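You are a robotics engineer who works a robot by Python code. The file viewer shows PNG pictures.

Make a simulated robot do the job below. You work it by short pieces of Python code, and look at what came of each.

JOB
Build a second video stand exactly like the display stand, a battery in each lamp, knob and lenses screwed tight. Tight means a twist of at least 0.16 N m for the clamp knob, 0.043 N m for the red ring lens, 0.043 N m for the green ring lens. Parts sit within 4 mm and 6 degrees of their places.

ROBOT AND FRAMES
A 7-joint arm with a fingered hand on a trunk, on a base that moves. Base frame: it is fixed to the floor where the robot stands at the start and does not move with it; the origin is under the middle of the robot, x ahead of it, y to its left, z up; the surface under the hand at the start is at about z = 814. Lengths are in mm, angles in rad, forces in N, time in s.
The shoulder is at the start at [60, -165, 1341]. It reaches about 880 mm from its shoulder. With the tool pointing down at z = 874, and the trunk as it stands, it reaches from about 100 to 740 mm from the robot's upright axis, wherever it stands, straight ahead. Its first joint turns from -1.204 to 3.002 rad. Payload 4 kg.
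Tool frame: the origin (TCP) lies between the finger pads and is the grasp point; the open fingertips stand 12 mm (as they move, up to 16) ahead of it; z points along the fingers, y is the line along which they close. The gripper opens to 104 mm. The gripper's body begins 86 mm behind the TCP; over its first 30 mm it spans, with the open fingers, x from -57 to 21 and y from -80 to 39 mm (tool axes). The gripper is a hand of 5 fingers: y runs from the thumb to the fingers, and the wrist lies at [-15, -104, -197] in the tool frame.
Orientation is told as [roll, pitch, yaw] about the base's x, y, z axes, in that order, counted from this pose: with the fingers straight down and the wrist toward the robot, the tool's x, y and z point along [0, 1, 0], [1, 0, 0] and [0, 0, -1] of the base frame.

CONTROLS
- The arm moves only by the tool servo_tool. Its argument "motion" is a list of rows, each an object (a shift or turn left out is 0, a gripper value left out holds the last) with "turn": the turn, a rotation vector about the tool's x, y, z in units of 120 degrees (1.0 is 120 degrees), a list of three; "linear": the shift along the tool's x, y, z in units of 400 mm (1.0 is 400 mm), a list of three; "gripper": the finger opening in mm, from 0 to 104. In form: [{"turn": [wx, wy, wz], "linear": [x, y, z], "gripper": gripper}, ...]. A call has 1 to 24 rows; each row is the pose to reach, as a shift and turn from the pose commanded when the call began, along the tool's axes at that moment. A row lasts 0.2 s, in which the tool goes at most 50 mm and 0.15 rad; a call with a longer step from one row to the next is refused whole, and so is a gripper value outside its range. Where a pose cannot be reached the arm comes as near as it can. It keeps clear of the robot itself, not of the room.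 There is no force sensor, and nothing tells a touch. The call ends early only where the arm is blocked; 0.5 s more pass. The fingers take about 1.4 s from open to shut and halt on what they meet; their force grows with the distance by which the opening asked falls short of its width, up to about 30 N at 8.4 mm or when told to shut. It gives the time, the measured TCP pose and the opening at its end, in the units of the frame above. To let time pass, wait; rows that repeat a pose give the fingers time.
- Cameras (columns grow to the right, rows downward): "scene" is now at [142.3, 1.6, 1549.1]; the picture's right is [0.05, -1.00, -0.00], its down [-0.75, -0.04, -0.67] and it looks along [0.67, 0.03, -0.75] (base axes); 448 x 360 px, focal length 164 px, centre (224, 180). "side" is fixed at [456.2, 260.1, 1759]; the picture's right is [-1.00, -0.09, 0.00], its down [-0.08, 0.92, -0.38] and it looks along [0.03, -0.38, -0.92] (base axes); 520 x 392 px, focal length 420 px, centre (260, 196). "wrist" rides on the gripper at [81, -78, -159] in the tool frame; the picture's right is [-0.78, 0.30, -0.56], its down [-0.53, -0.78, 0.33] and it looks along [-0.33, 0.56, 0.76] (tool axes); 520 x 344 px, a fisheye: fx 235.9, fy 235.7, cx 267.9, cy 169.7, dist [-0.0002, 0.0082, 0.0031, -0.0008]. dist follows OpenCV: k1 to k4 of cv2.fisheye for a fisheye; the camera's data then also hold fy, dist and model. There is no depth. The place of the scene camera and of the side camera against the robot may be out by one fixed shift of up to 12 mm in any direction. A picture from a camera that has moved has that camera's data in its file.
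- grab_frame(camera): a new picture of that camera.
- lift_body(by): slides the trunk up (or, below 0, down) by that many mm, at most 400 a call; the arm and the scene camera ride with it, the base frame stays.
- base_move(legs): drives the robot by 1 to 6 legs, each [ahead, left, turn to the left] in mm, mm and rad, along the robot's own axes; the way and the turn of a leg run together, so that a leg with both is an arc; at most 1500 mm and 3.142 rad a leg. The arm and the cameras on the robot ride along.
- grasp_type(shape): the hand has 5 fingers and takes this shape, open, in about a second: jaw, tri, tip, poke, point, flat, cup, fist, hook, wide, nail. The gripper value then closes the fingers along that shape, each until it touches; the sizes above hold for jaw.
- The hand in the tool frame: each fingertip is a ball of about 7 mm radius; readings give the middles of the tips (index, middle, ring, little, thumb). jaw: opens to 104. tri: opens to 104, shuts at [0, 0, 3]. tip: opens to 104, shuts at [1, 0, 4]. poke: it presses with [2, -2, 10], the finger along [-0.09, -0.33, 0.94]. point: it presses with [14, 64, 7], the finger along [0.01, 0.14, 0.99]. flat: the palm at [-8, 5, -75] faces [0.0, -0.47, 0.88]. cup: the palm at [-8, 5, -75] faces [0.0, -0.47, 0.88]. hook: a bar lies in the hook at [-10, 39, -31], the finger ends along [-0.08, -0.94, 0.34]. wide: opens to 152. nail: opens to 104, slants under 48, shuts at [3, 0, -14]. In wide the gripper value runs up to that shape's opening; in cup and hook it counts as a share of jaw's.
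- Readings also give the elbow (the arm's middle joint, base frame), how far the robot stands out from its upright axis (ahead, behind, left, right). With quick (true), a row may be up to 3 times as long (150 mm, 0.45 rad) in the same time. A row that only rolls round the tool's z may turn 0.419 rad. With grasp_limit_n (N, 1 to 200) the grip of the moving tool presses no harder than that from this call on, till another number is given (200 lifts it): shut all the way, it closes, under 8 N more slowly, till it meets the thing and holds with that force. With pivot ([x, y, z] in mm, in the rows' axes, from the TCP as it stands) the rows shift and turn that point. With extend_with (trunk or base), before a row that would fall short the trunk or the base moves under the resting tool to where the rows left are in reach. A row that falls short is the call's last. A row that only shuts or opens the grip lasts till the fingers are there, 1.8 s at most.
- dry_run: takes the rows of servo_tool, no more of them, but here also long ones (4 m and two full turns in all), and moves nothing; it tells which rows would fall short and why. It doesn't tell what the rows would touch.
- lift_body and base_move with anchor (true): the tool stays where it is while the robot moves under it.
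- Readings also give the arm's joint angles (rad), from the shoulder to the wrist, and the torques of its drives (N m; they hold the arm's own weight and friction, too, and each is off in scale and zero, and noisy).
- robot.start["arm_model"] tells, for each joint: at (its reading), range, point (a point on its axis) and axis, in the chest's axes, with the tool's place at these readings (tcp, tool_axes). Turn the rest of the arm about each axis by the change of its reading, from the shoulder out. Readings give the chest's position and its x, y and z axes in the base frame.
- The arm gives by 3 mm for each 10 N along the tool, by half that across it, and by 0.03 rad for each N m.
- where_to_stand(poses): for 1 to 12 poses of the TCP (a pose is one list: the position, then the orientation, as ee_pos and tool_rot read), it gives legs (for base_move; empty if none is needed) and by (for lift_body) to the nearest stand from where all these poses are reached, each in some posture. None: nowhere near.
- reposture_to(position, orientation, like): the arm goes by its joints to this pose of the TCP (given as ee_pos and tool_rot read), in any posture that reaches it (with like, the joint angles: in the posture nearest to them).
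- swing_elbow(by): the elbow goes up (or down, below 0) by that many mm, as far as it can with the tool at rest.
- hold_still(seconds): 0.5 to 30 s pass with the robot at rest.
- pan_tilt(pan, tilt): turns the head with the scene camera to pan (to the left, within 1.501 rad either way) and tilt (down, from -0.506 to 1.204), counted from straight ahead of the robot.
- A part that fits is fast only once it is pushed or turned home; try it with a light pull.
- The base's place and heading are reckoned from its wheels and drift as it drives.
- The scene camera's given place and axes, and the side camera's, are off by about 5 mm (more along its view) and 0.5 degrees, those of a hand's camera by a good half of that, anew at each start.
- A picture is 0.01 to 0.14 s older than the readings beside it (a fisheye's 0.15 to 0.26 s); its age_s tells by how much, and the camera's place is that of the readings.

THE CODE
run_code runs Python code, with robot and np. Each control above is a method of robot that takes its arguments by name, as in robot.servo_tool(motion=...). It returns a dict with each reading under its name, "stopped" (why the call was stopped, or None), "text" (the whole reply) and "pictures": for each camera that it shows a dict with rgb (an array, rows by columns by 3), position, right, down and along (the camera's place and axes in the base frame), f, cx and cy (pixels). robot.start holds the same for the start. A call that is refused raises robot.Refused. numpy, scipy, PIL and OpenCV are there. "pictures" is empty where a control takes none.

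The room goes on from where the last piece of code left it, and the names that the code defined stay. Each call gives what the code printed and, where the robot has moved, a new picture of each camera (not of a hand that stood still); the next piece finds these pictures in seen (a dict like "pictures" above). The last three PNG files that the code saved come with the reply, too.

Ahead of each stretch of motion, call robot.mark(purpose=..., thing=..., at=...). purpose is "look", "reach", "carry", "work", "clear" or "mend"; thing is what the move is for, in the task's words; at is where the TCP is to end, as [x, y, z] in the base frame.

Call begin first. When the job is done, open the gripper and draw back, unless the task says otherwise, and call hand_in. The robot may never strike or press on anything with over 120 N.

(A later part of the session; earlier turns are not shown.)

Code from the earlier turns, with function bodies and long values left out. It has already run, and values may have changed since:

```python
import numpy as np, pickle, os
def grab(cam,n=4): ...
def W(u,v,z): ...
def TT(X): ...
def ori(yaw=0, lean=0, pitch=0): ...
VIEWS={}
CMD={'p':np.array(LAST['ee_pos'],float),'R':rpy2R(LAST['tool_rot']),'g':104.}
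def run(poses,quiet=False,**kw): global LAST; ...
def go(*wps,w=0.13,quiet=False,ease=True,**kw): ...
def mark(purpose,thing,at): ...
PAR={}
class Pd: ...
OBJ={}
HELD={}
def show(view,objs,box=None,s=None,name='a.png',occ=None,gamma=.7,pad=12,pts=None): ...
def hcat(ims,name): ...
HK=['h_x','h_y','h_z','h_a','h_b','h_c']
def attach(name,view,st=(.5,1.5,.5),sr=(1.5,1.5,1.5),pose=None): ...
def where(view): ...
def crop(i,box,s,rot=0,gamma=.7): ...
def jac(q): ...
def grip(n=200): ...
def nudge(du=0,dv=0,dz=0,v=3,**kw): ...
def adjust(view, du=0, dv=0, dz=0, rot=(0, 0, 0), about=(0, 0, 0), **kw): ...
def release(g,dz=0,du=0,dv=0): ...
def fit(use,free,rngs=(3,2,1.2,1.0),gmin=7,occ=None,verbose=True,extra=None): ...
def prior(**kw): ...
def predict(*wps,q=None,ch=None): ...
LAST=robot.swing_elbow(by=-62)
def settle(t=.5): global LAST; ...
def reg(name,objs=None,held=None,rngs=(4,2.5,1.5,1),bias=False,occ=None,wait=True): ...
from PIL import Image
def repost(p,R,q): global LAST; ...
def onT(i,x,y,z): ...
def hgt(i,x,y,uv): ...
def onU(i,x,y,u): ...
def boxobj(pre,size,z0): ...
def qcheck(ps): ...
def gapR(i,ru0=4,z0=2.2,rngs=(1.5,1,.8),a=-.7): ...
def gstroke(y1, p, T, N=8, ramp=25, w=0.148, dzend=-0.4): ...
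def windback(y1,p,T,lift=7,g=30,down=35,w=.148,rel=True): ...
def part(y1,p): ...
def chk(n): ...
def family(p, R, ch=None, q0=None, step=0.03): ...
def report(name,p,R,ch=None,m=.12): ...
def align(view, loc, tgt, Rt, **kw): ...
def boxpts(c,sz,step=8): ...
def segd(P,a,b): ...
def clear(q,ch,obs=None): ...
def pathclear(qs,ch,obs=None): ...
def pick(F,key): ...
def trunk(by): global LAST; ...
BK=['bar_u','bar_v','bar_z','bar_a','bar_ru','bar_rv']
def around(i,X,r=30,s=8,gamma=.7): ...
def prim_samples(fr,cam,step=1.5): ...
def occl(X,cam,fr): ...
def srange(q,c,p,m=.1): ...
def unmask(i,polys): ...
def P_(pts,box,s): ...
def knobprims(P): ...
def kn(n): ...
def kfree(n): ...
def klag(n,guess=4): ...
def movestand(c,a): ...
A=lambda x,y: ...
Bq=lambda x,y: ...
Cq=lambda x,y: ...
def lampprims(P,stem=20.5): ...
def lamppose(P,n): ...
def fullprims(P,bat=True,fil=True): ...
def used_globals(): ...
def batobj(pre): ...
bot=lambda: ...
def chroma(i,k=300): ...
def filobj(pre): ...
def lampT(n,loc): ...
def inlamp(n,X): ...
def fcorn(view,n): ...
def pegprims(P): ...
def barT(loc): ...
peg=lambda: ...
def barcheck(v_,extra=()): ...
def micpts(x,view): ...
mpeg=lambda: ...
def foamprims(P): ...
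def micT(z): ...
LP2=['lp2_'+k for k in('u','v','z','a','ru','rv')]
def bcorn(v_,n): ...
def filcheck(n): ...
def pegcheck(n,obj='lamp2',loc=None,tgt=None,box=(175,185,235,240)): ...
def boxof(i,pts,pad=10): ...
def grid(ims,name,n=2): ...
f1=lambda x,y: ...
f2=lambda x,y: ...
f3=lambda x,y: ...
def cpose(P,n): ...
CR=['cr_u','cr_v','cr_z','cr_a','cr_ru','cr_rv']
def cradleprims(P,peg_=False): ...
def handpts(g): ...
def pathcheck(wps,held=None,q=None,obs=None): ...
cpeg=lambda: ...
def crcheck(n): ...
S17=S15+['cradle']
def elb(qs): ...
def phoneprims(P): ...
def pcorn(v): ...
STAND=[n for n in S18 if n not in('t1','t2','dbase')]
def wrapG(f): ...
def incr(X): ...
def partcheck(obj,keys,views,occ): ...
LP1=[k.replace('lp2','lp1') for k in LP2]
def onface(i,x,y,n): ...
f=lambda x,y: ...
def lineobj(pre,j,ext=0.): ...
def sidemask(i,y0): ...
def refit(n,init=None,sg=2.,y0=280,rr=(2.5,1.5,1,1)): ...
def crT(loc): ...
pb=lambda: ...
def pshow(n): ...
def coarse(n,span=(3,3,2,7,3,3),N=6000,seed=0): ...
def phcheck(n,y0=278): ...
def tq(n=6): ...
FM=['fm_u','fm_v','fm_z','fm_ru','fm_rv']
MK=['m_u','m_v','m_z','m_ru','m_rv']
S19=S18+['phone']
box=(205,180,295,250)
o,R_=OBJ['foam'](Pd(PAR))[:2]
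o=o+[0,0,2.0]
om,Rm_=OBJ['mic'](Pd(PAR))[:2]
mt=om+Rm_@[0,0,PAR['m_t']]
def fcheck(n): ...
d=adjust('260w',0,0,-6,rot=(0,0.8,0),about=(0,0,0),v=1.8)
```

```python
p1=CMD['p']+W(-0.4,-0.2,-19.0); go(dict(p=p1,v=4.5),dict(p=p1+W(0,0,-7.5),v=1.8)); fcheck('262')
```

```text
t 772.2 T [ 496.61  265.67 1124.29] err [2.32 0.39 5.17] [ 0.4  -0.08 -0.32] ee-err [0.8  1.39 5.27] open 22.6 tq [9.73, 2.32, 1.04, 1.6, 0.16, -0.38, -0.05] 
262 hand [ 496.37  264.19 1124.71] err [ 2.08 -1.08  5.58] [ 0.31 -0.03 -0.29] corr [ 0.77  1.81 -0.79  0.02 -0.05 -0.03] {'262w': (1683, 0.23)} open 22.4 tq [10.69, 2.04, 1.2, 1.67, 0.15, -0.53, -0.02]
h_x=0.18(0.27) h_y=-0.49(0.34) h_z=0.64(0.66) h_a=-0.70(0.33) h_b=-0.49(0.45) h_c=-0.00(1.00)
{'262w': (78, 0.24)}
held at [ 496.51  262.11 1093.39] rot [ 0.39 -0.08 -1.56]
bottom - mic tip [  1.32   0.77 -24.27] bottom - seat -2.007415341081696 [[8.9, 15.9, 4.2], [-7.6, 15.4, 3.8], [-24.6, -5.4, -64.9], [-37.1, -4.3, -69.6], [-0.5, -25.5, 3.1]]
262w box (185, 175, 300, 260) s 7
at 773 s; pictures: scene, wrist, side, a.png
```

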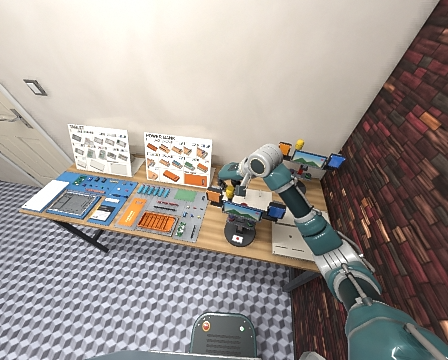

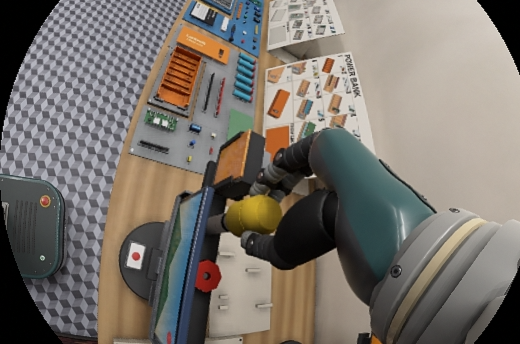

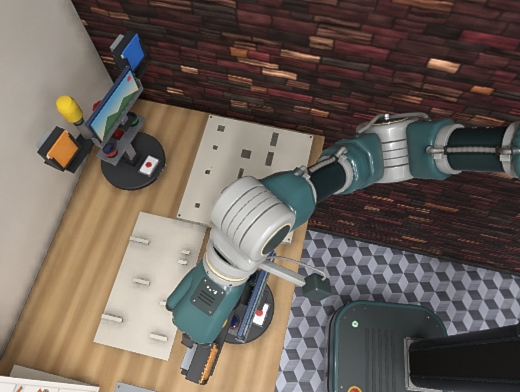

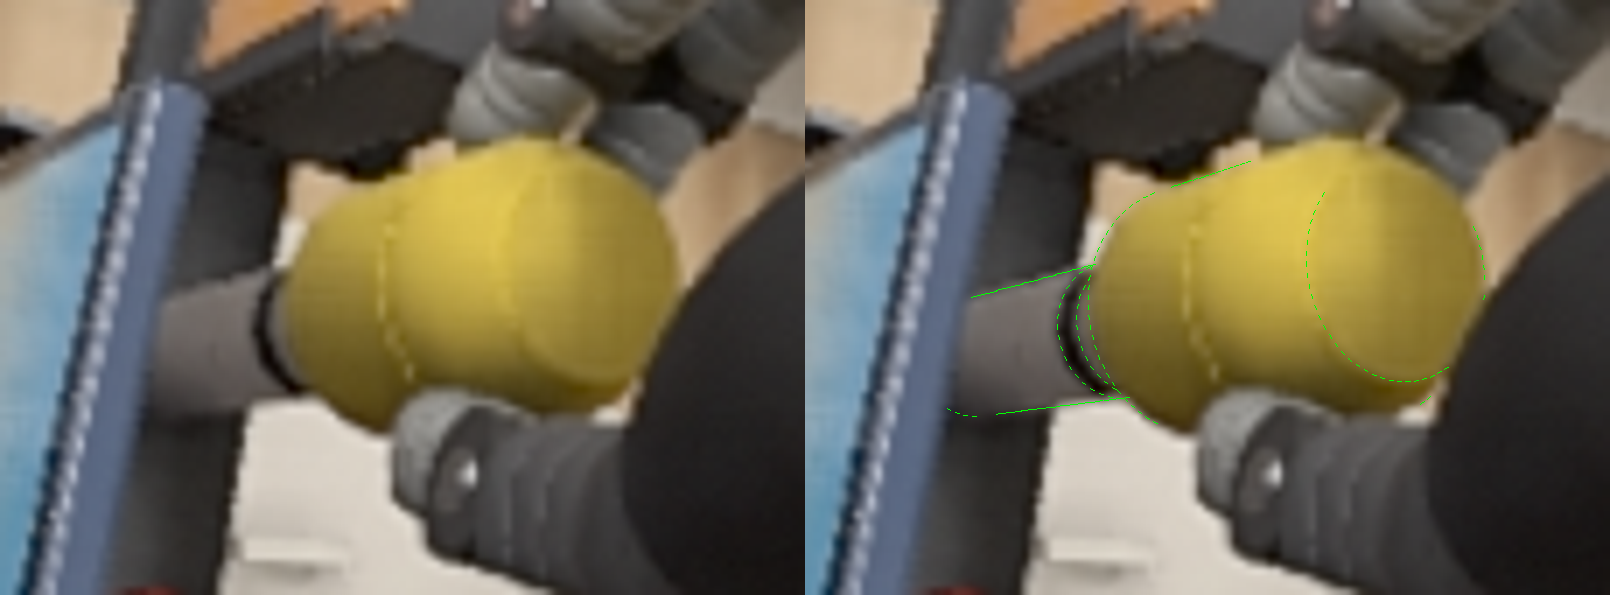

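```python
mark('clear','foam windscreen',CMD['p']+W(0,0,45))
nudge(dz=6.0,v=2,quiet=True)
release(44)
HELD.clear()
reg('263',S17+['dbase','phone'],occ=['foam']); print(LAST['fingertips'])
pe=W(420,20,1260); Re=ori(55,0)
w=[dict(p=CMD['p']+W(0,0,42),v=12,b=12),dict(p=W(485,200,1215),R=ori(66,0),g=70,b=30),dict(p=W(470,40,1235),R=ori(60,-5),g=90)]
qs=pathcheck(w); elb(qs)
w=[dict(p=CMD['p']+W(0,0,42),v=12,b=12),dict(p=W(470,230,1230),R=ori(66,-8),g=80,b=30),dict(p=W(440,215,1270),R=ori(62,-12),g=100)]
qs=pathcheck(w); elb(qs)
```

```text
263 hand [ 495.28  263.64 1125.9 ] err [ 0.99 -1.63  0.78] [ 0.02  0.27 -0.07] corr [-0.07  1.38 -0.12  0.08 -0.08  0.05] {'263w': (1734, 0.23)} open 45.2 tq [15.3, 0.61, 3.91, 4.31, 0.28, 0.76, 0.05]
[[9.5, 28.8, 4.1], [-8.6, 29.5, 4.2], [-25.1, -7.0, -56.0], [-37.6, -8.2, -62.0], [-0.4, -30.8, 3.9]]
end q [ 0.54  0.78 -0.02  1.97  1.4  -1.78 -0.28] elbow [ 237.37 -176.31 1212.42] min elbow v -176.0 min wrist v -67.0 limit margins [1.69 0.79 1.97 0.5  1.46 0.23 2.72]
clearance upper,fore,wrist,hand,cam [146. 120. 154.  52. 159.] at [2 0 0 0 0] of 11
fingers [  0.   6.  15.  25.  39.  60.  80. 106. 111. 114. 115.]
elbow v [ -49.  -48.  -46.  -48.  -63.  -82. -108. -133. -156. -171. -178.]
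end q [ 0.81  0.42 -0.32  2.03  1.26 -1.87  0.13] elbow [ 319.6   -58.32 1206.26] min elbow v -58.0 min wrist v 97.0 limit margins [1.82 0.79 1.97 0.49 1.6  0.14 2.74]
clearance upper,fore,wrist,hand,cam [144. 120. 154.  51. 158.] at [3 0 0 0 0] of 9
fingers [  0.   6.  14.  25.  42.  63.  86. 107. 118.]
elbow v [-49. -48. -46. -46. -49. -52. -56. -59. -60.]
at 776 s; pictures: scene, wrist, side
```

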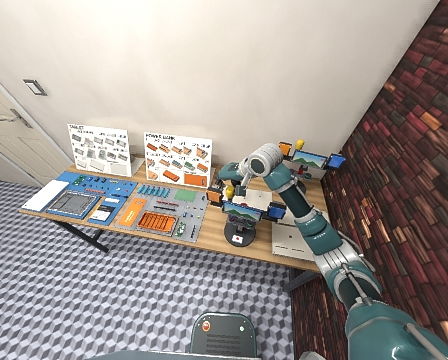

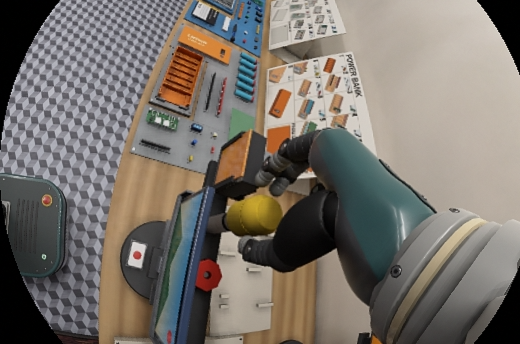

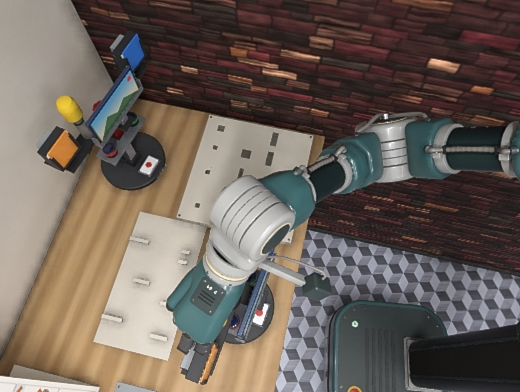

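```python
pe=W(465,85,1245)
w=[dict(p=CMD['p']+W(0,0,45),v=12,b=12),dict(p=W(488,205,1220),R=ori(66,0),g=70,b=30),dict(p=pe,R=ori(62,-5),g=100)]
qs=predict(*w)
mark('clear','video stand',pe); go(*w); 
robot.hold_still(seconds=2.0)
reg('264',S19+['dbase'])
refit('264',(*crT((0,0,87.5)),-7,0,0),1.5,y0=0,rr=(1.5,1,1))
vs=['264w','264s']
for obj,keys in[('cradle',CR),('lamp1',LP1),('lamp2',LP2),('bar',BK),('foam',FM),('mic',MK)]: partcheck(obj,keys,vs,S19)
show('264w',STAND+['phone'],name='a.png'); hcat([crop('264s',(175,185,295,392),5),crop('264s',(30,25,175,195),5)],'b.png')
```

```text
end q [ 0.63  0.7  -0.11  2.01  1.37 -1.8  -0.19] elbow [ 262.34 -151.41 1209.88] min elbow v -151.0 min wrist v -22.0 limit margins [1.78 0.78 1.97 0.5  1.5  0.2  2.74]
t 778.1 T [ 466.85   83.22 1244.22] err [ 1.85 -1.78 -0.78] [ 0.01 -0.14  0.09] ee-err [ 0.43 -0.45 -0.3 ] open 97.7 tq [13.83, 5.91, 4.42, 2.14, 0.37, 0.67, 0.09] 
264 hand [ 466.13   83.28 1244.57] err [ 1.13 -1.72 -0.43] [-0.03 -0.05  0.15] corr [ 0.39  0.67 -0.31  0.05 -0.07 -0.04] {'264w': (1934, 0.25)} open 97.7 tq [13.26, 6.52, 4.57, 1.97, 0.39, 0.77, 0.03]
ph_u=444.74(0.16) ph_v=207.98(0.46) ph_z=1111.15(0.78) ph_a=-7.18(0.12) ph_ru=-0.12(0.61) ph_rv=-0.66(0.17)
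{'264w': (340, 0.25), '264wk': (4, 0.32), '264s': (332, 0.19)}
in hand [ 65.38 100.29 139.56]
bottom corners in cradle frame [array([ 0.93, 70.97, 15.49]), array([ -0.17, -72.65,  16.46])] top [ 0.02 -0.36 86.97]
cradle {'cr_u': -0.24, 'cr_v': -0.37, 'cr_z': -0.36, 'cr_a': -0.16, 'cr_ru': -0.85, 'cr_rv': 1.39} {'264w': (156, 0.21), '264s': (233, 0.33)}
lamp1 {'lp1_u': -0.67, 'lp1_v': -0.3, 'lp1_z': 0.27, 'lp1_a': -0.3, 'lp1_ru': 0.53, 'lp1_rv': -0.81} {'264w': (232, 0.25), '264s': (332, 0.27)}
lamp2 {'lp2_u': -0.0, 'lp2_v': 0.05, 'lp2_z': -1.0, 'lp2_a': -0.01, 'lp2_ru': 0.27, 'lp2_rv': -0.13} {'264w': (346, 0.23), '264s': (344, 0.23)}
bar {'bar_u': 0.07, 'bar_v': 0.4, 'bar_z': 0.04, 'bar_a': 0.01, 'bar_ru': 0.2, 'bar_rv': -0.06} {'264w': (153, 0.2), '264s': (189, 0.19)}
foam {'fm_u': -1.04, 'fm_v': -0.3, 'fm_z': -0.64, 'fm_ru': -0.4, 'fm_rv': -0.44} {'264w': (89, 0.14), '264s': (107, 0.08)}
mic {'m_u': 0.18, 'm_v': -0.16, 'm_z': 0.11, 'm_ru': -0.27, 'm_rv': -0.07} {'264w': (52, 0.17)}
264w box (145, 72, 254, 271) s 6
at 781 s; pictures: scene, wrist, side, a.png, b.png
```

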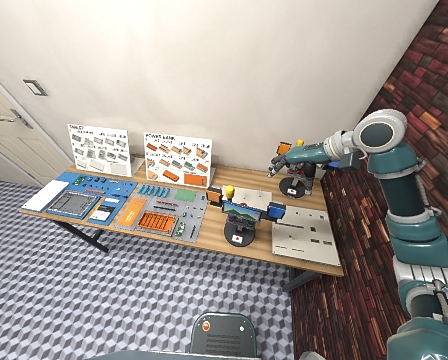

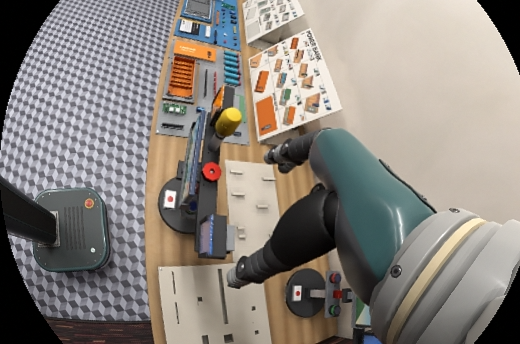

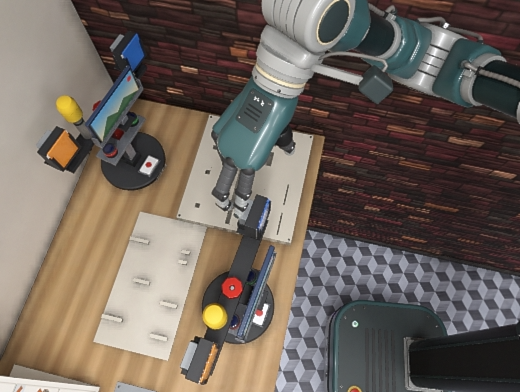

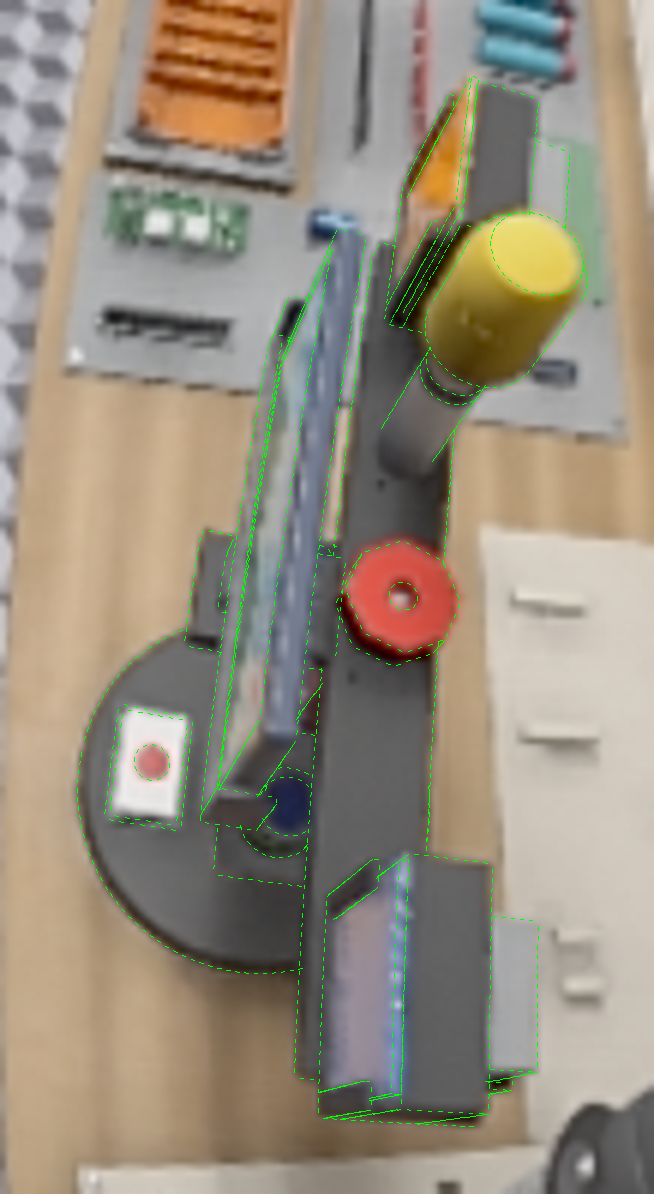

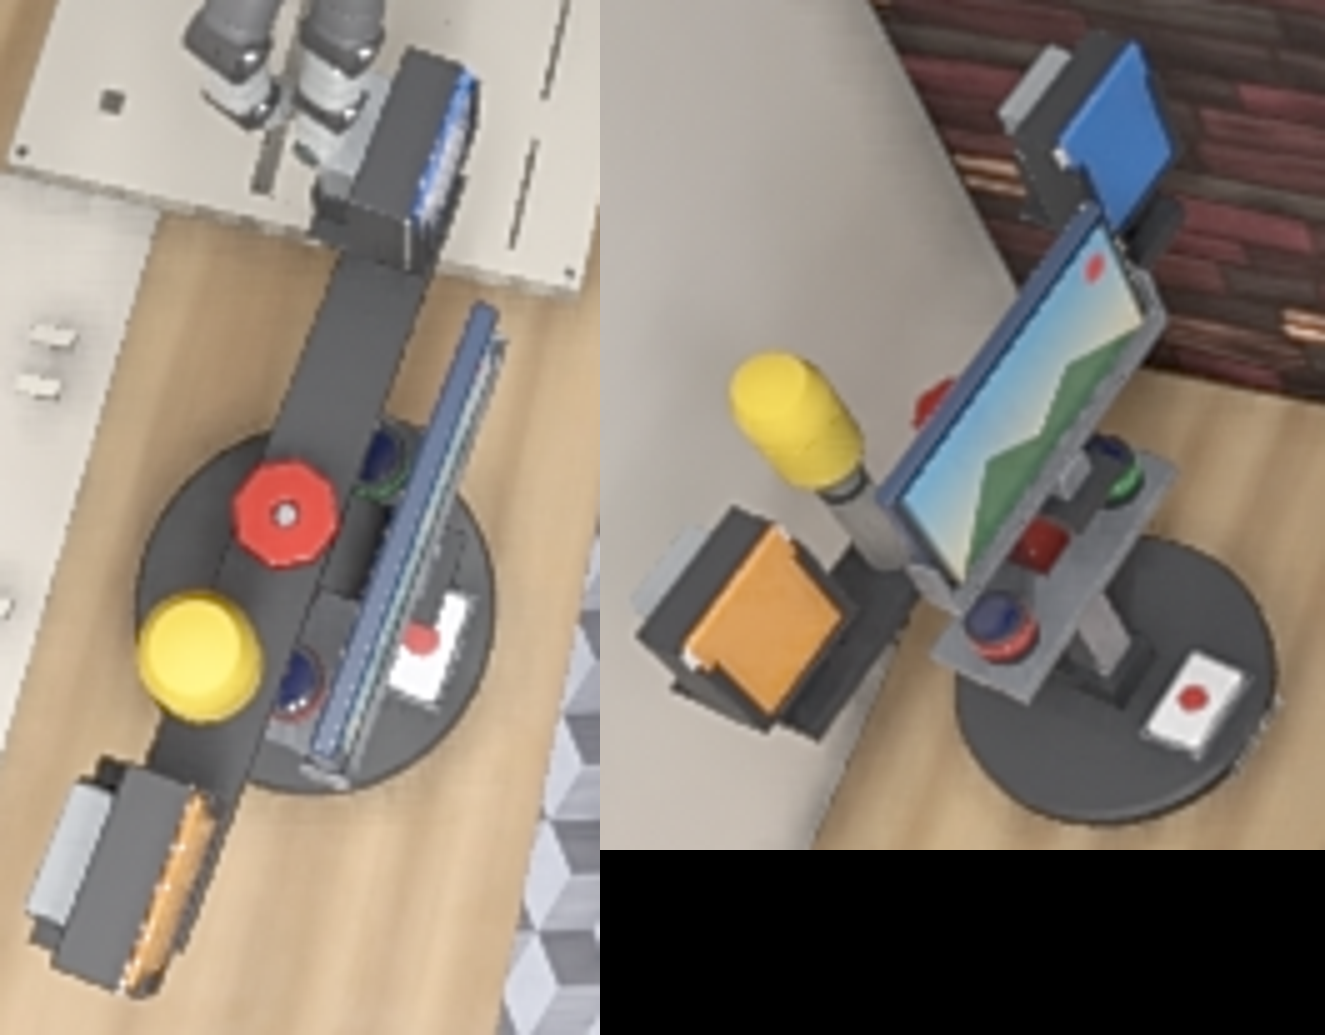

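```python
partcheck('knob',['k_u','k_v','k_z','k_a'],['264w','264s','256w'],S19)
partcheck('remote',['rm_u','rm_v','rm_z','rm_a'],['264w','256w','249w'],S19)
partcheck('shelf',['sh_z'],['255w','247w','234w'],S19)
for o_,vs_ in[('lamp1',['264s','256w','249w','255w']),('lamp2',['264w','264s','223w'])]:
    partcheck(o_,['lb_z','lb_o','lf_z','lf_o'],[v for v in vs_ if v!='223w'],S19)
partcheck('dbase',['d_u','d_v'],['264s','264w'],[])
print({k:round(PAR[k],1) for k in('lb_z','lb_o','lf_z','lf_o','k_z','dk_z','fm_z','df_z','lp1_z','lp2_z','lpL_z','lpR_z','ph_z','dp_z')})
p=grab('scene',3); VIEWS['264c']=p; p['id']='264c'
hcat([Image.fromarray(p['rgb']).crop((195,175,300,255)).resize((840,640),Image.BICUBIC),Image.fromarray(seen['scene']['rgb']).crop((0,110,230,260)).resize((920,600),Image.BICUBIC)],'a.png')
Image.fromarray(robot.start['pictures']['side']['rgb']).resize((1040,784),Image.BICUBIC).save('b.png')
```

```text
knob {'k_u': 0.01, 'k_v': 0.26, 'k_z': 0.03, 'k_a': 0.15} {'264w': (63, 0.19), '264s': (66, 0.27), '256w': (78, 0.16)}
remote {'rm_u': 0.21, 'rm_v': -0.13, 'rm_z': 0.08, 'rm_a': -0.0} {'264w': (12, 0.1), '256w': (15, 0.09), '249w': (15, 0.11)}
shelf {'sh_z': -0.84} {'255w': (35, 0.31), '247w': (47, 0.25), '234w': (61, 0.45)}
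lamp1 {'lb_z': 0.64, 'lb_o': -0.16, 'lf_z': -0.25, 'lf_o': -0.59} {'264s': (326, 0.27), '256w': (402, 0.19), '249w': (398, 0.19), '255w': (425, 0.21)}
lamp2 {'lb_z': 0.59, 'lb_o': -0.45, 'lf_z': -1.26, 'lf_o': 0.09} {'264w': (346, 0.23), '264s': (344, 0.21)}
dbase {'d_u': -0.14, 'd_v': -0.49} {'264s': (151, 0.12), '264w': (99, 0.19)}
{'lb_z': -7.7, 'lb_o': 18.6, 'lf_z': 4.3, 'lf_o': -12.8, 'k_z': 1041.6, 'dk_z': 1042.0, 'fm_z': 1096.2, 'df_z': 1095.8, 'lp1_z': 1101.1, 'lp2_z': 1102.2, 'lpL_z': 1101.8, 'lpR_z': 1102.3, 'ph_z': 1111.1, 'dp_z': 1112.0}
at 781 s; pictures: a.png, b.png
```

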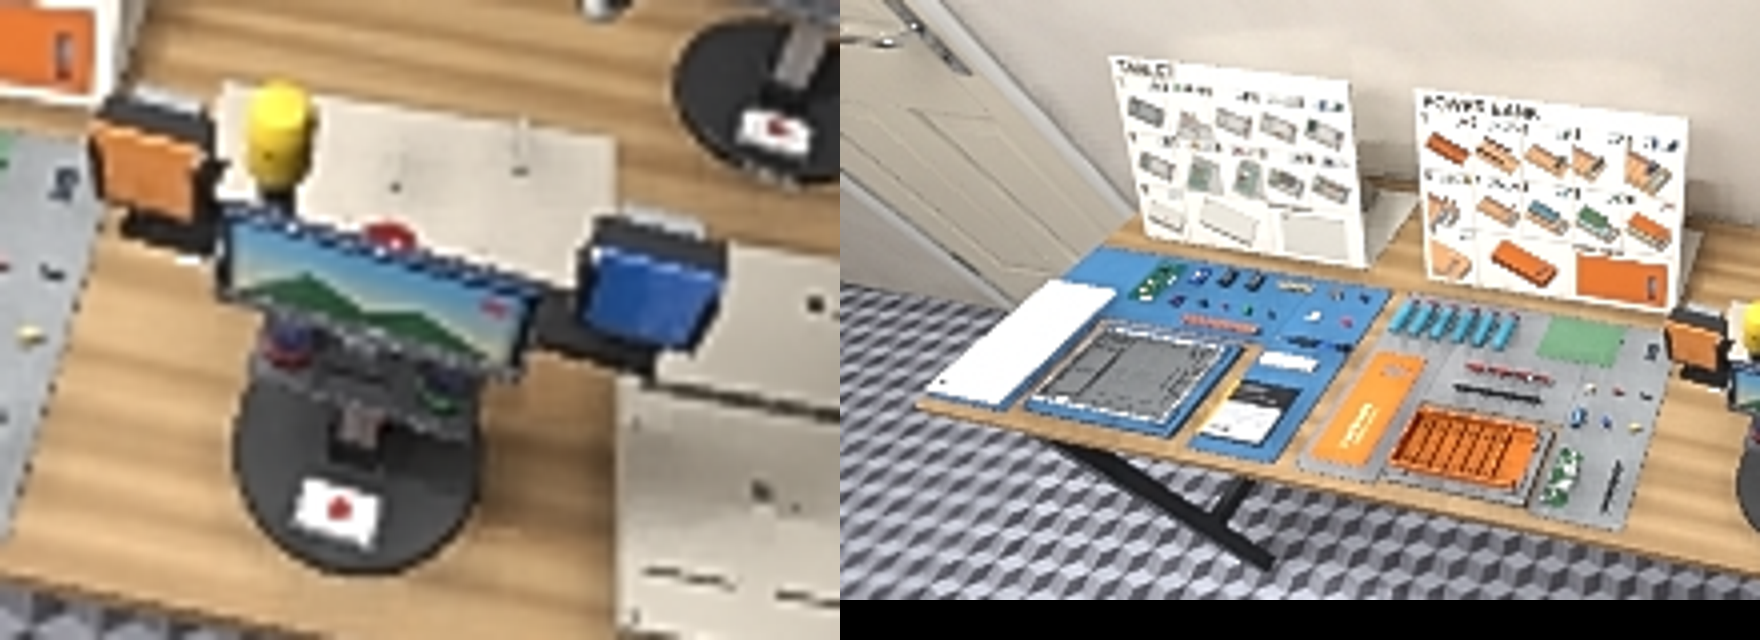

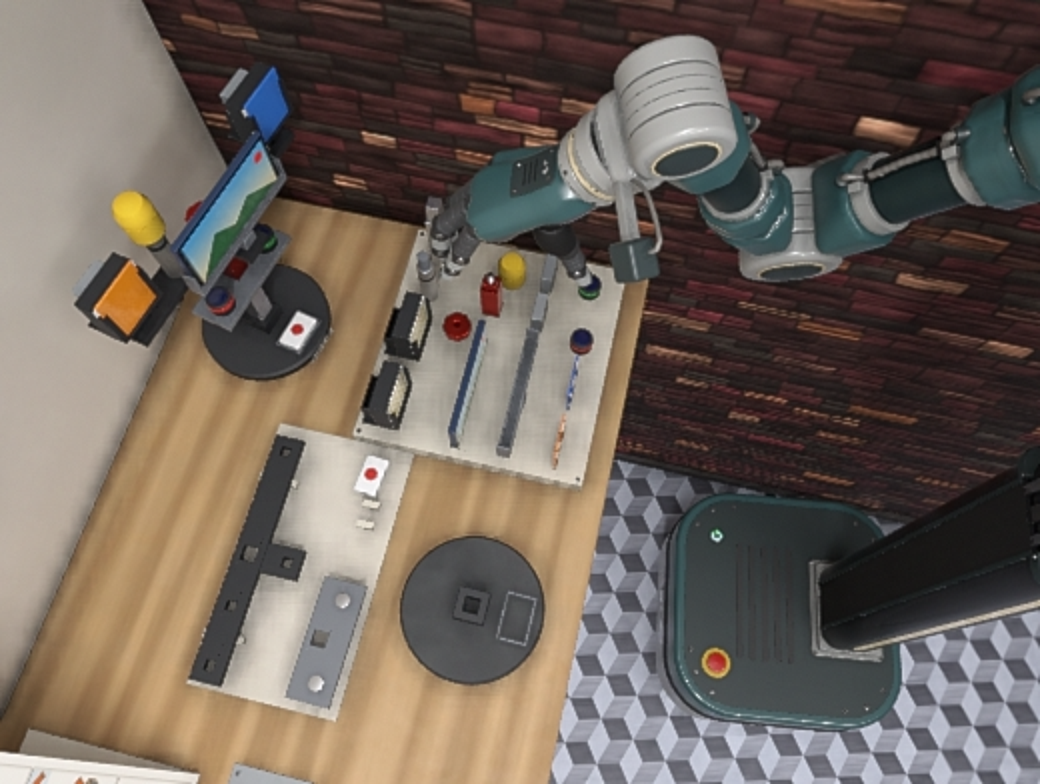

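Request:
hand_in()

```text
Handed in.
```

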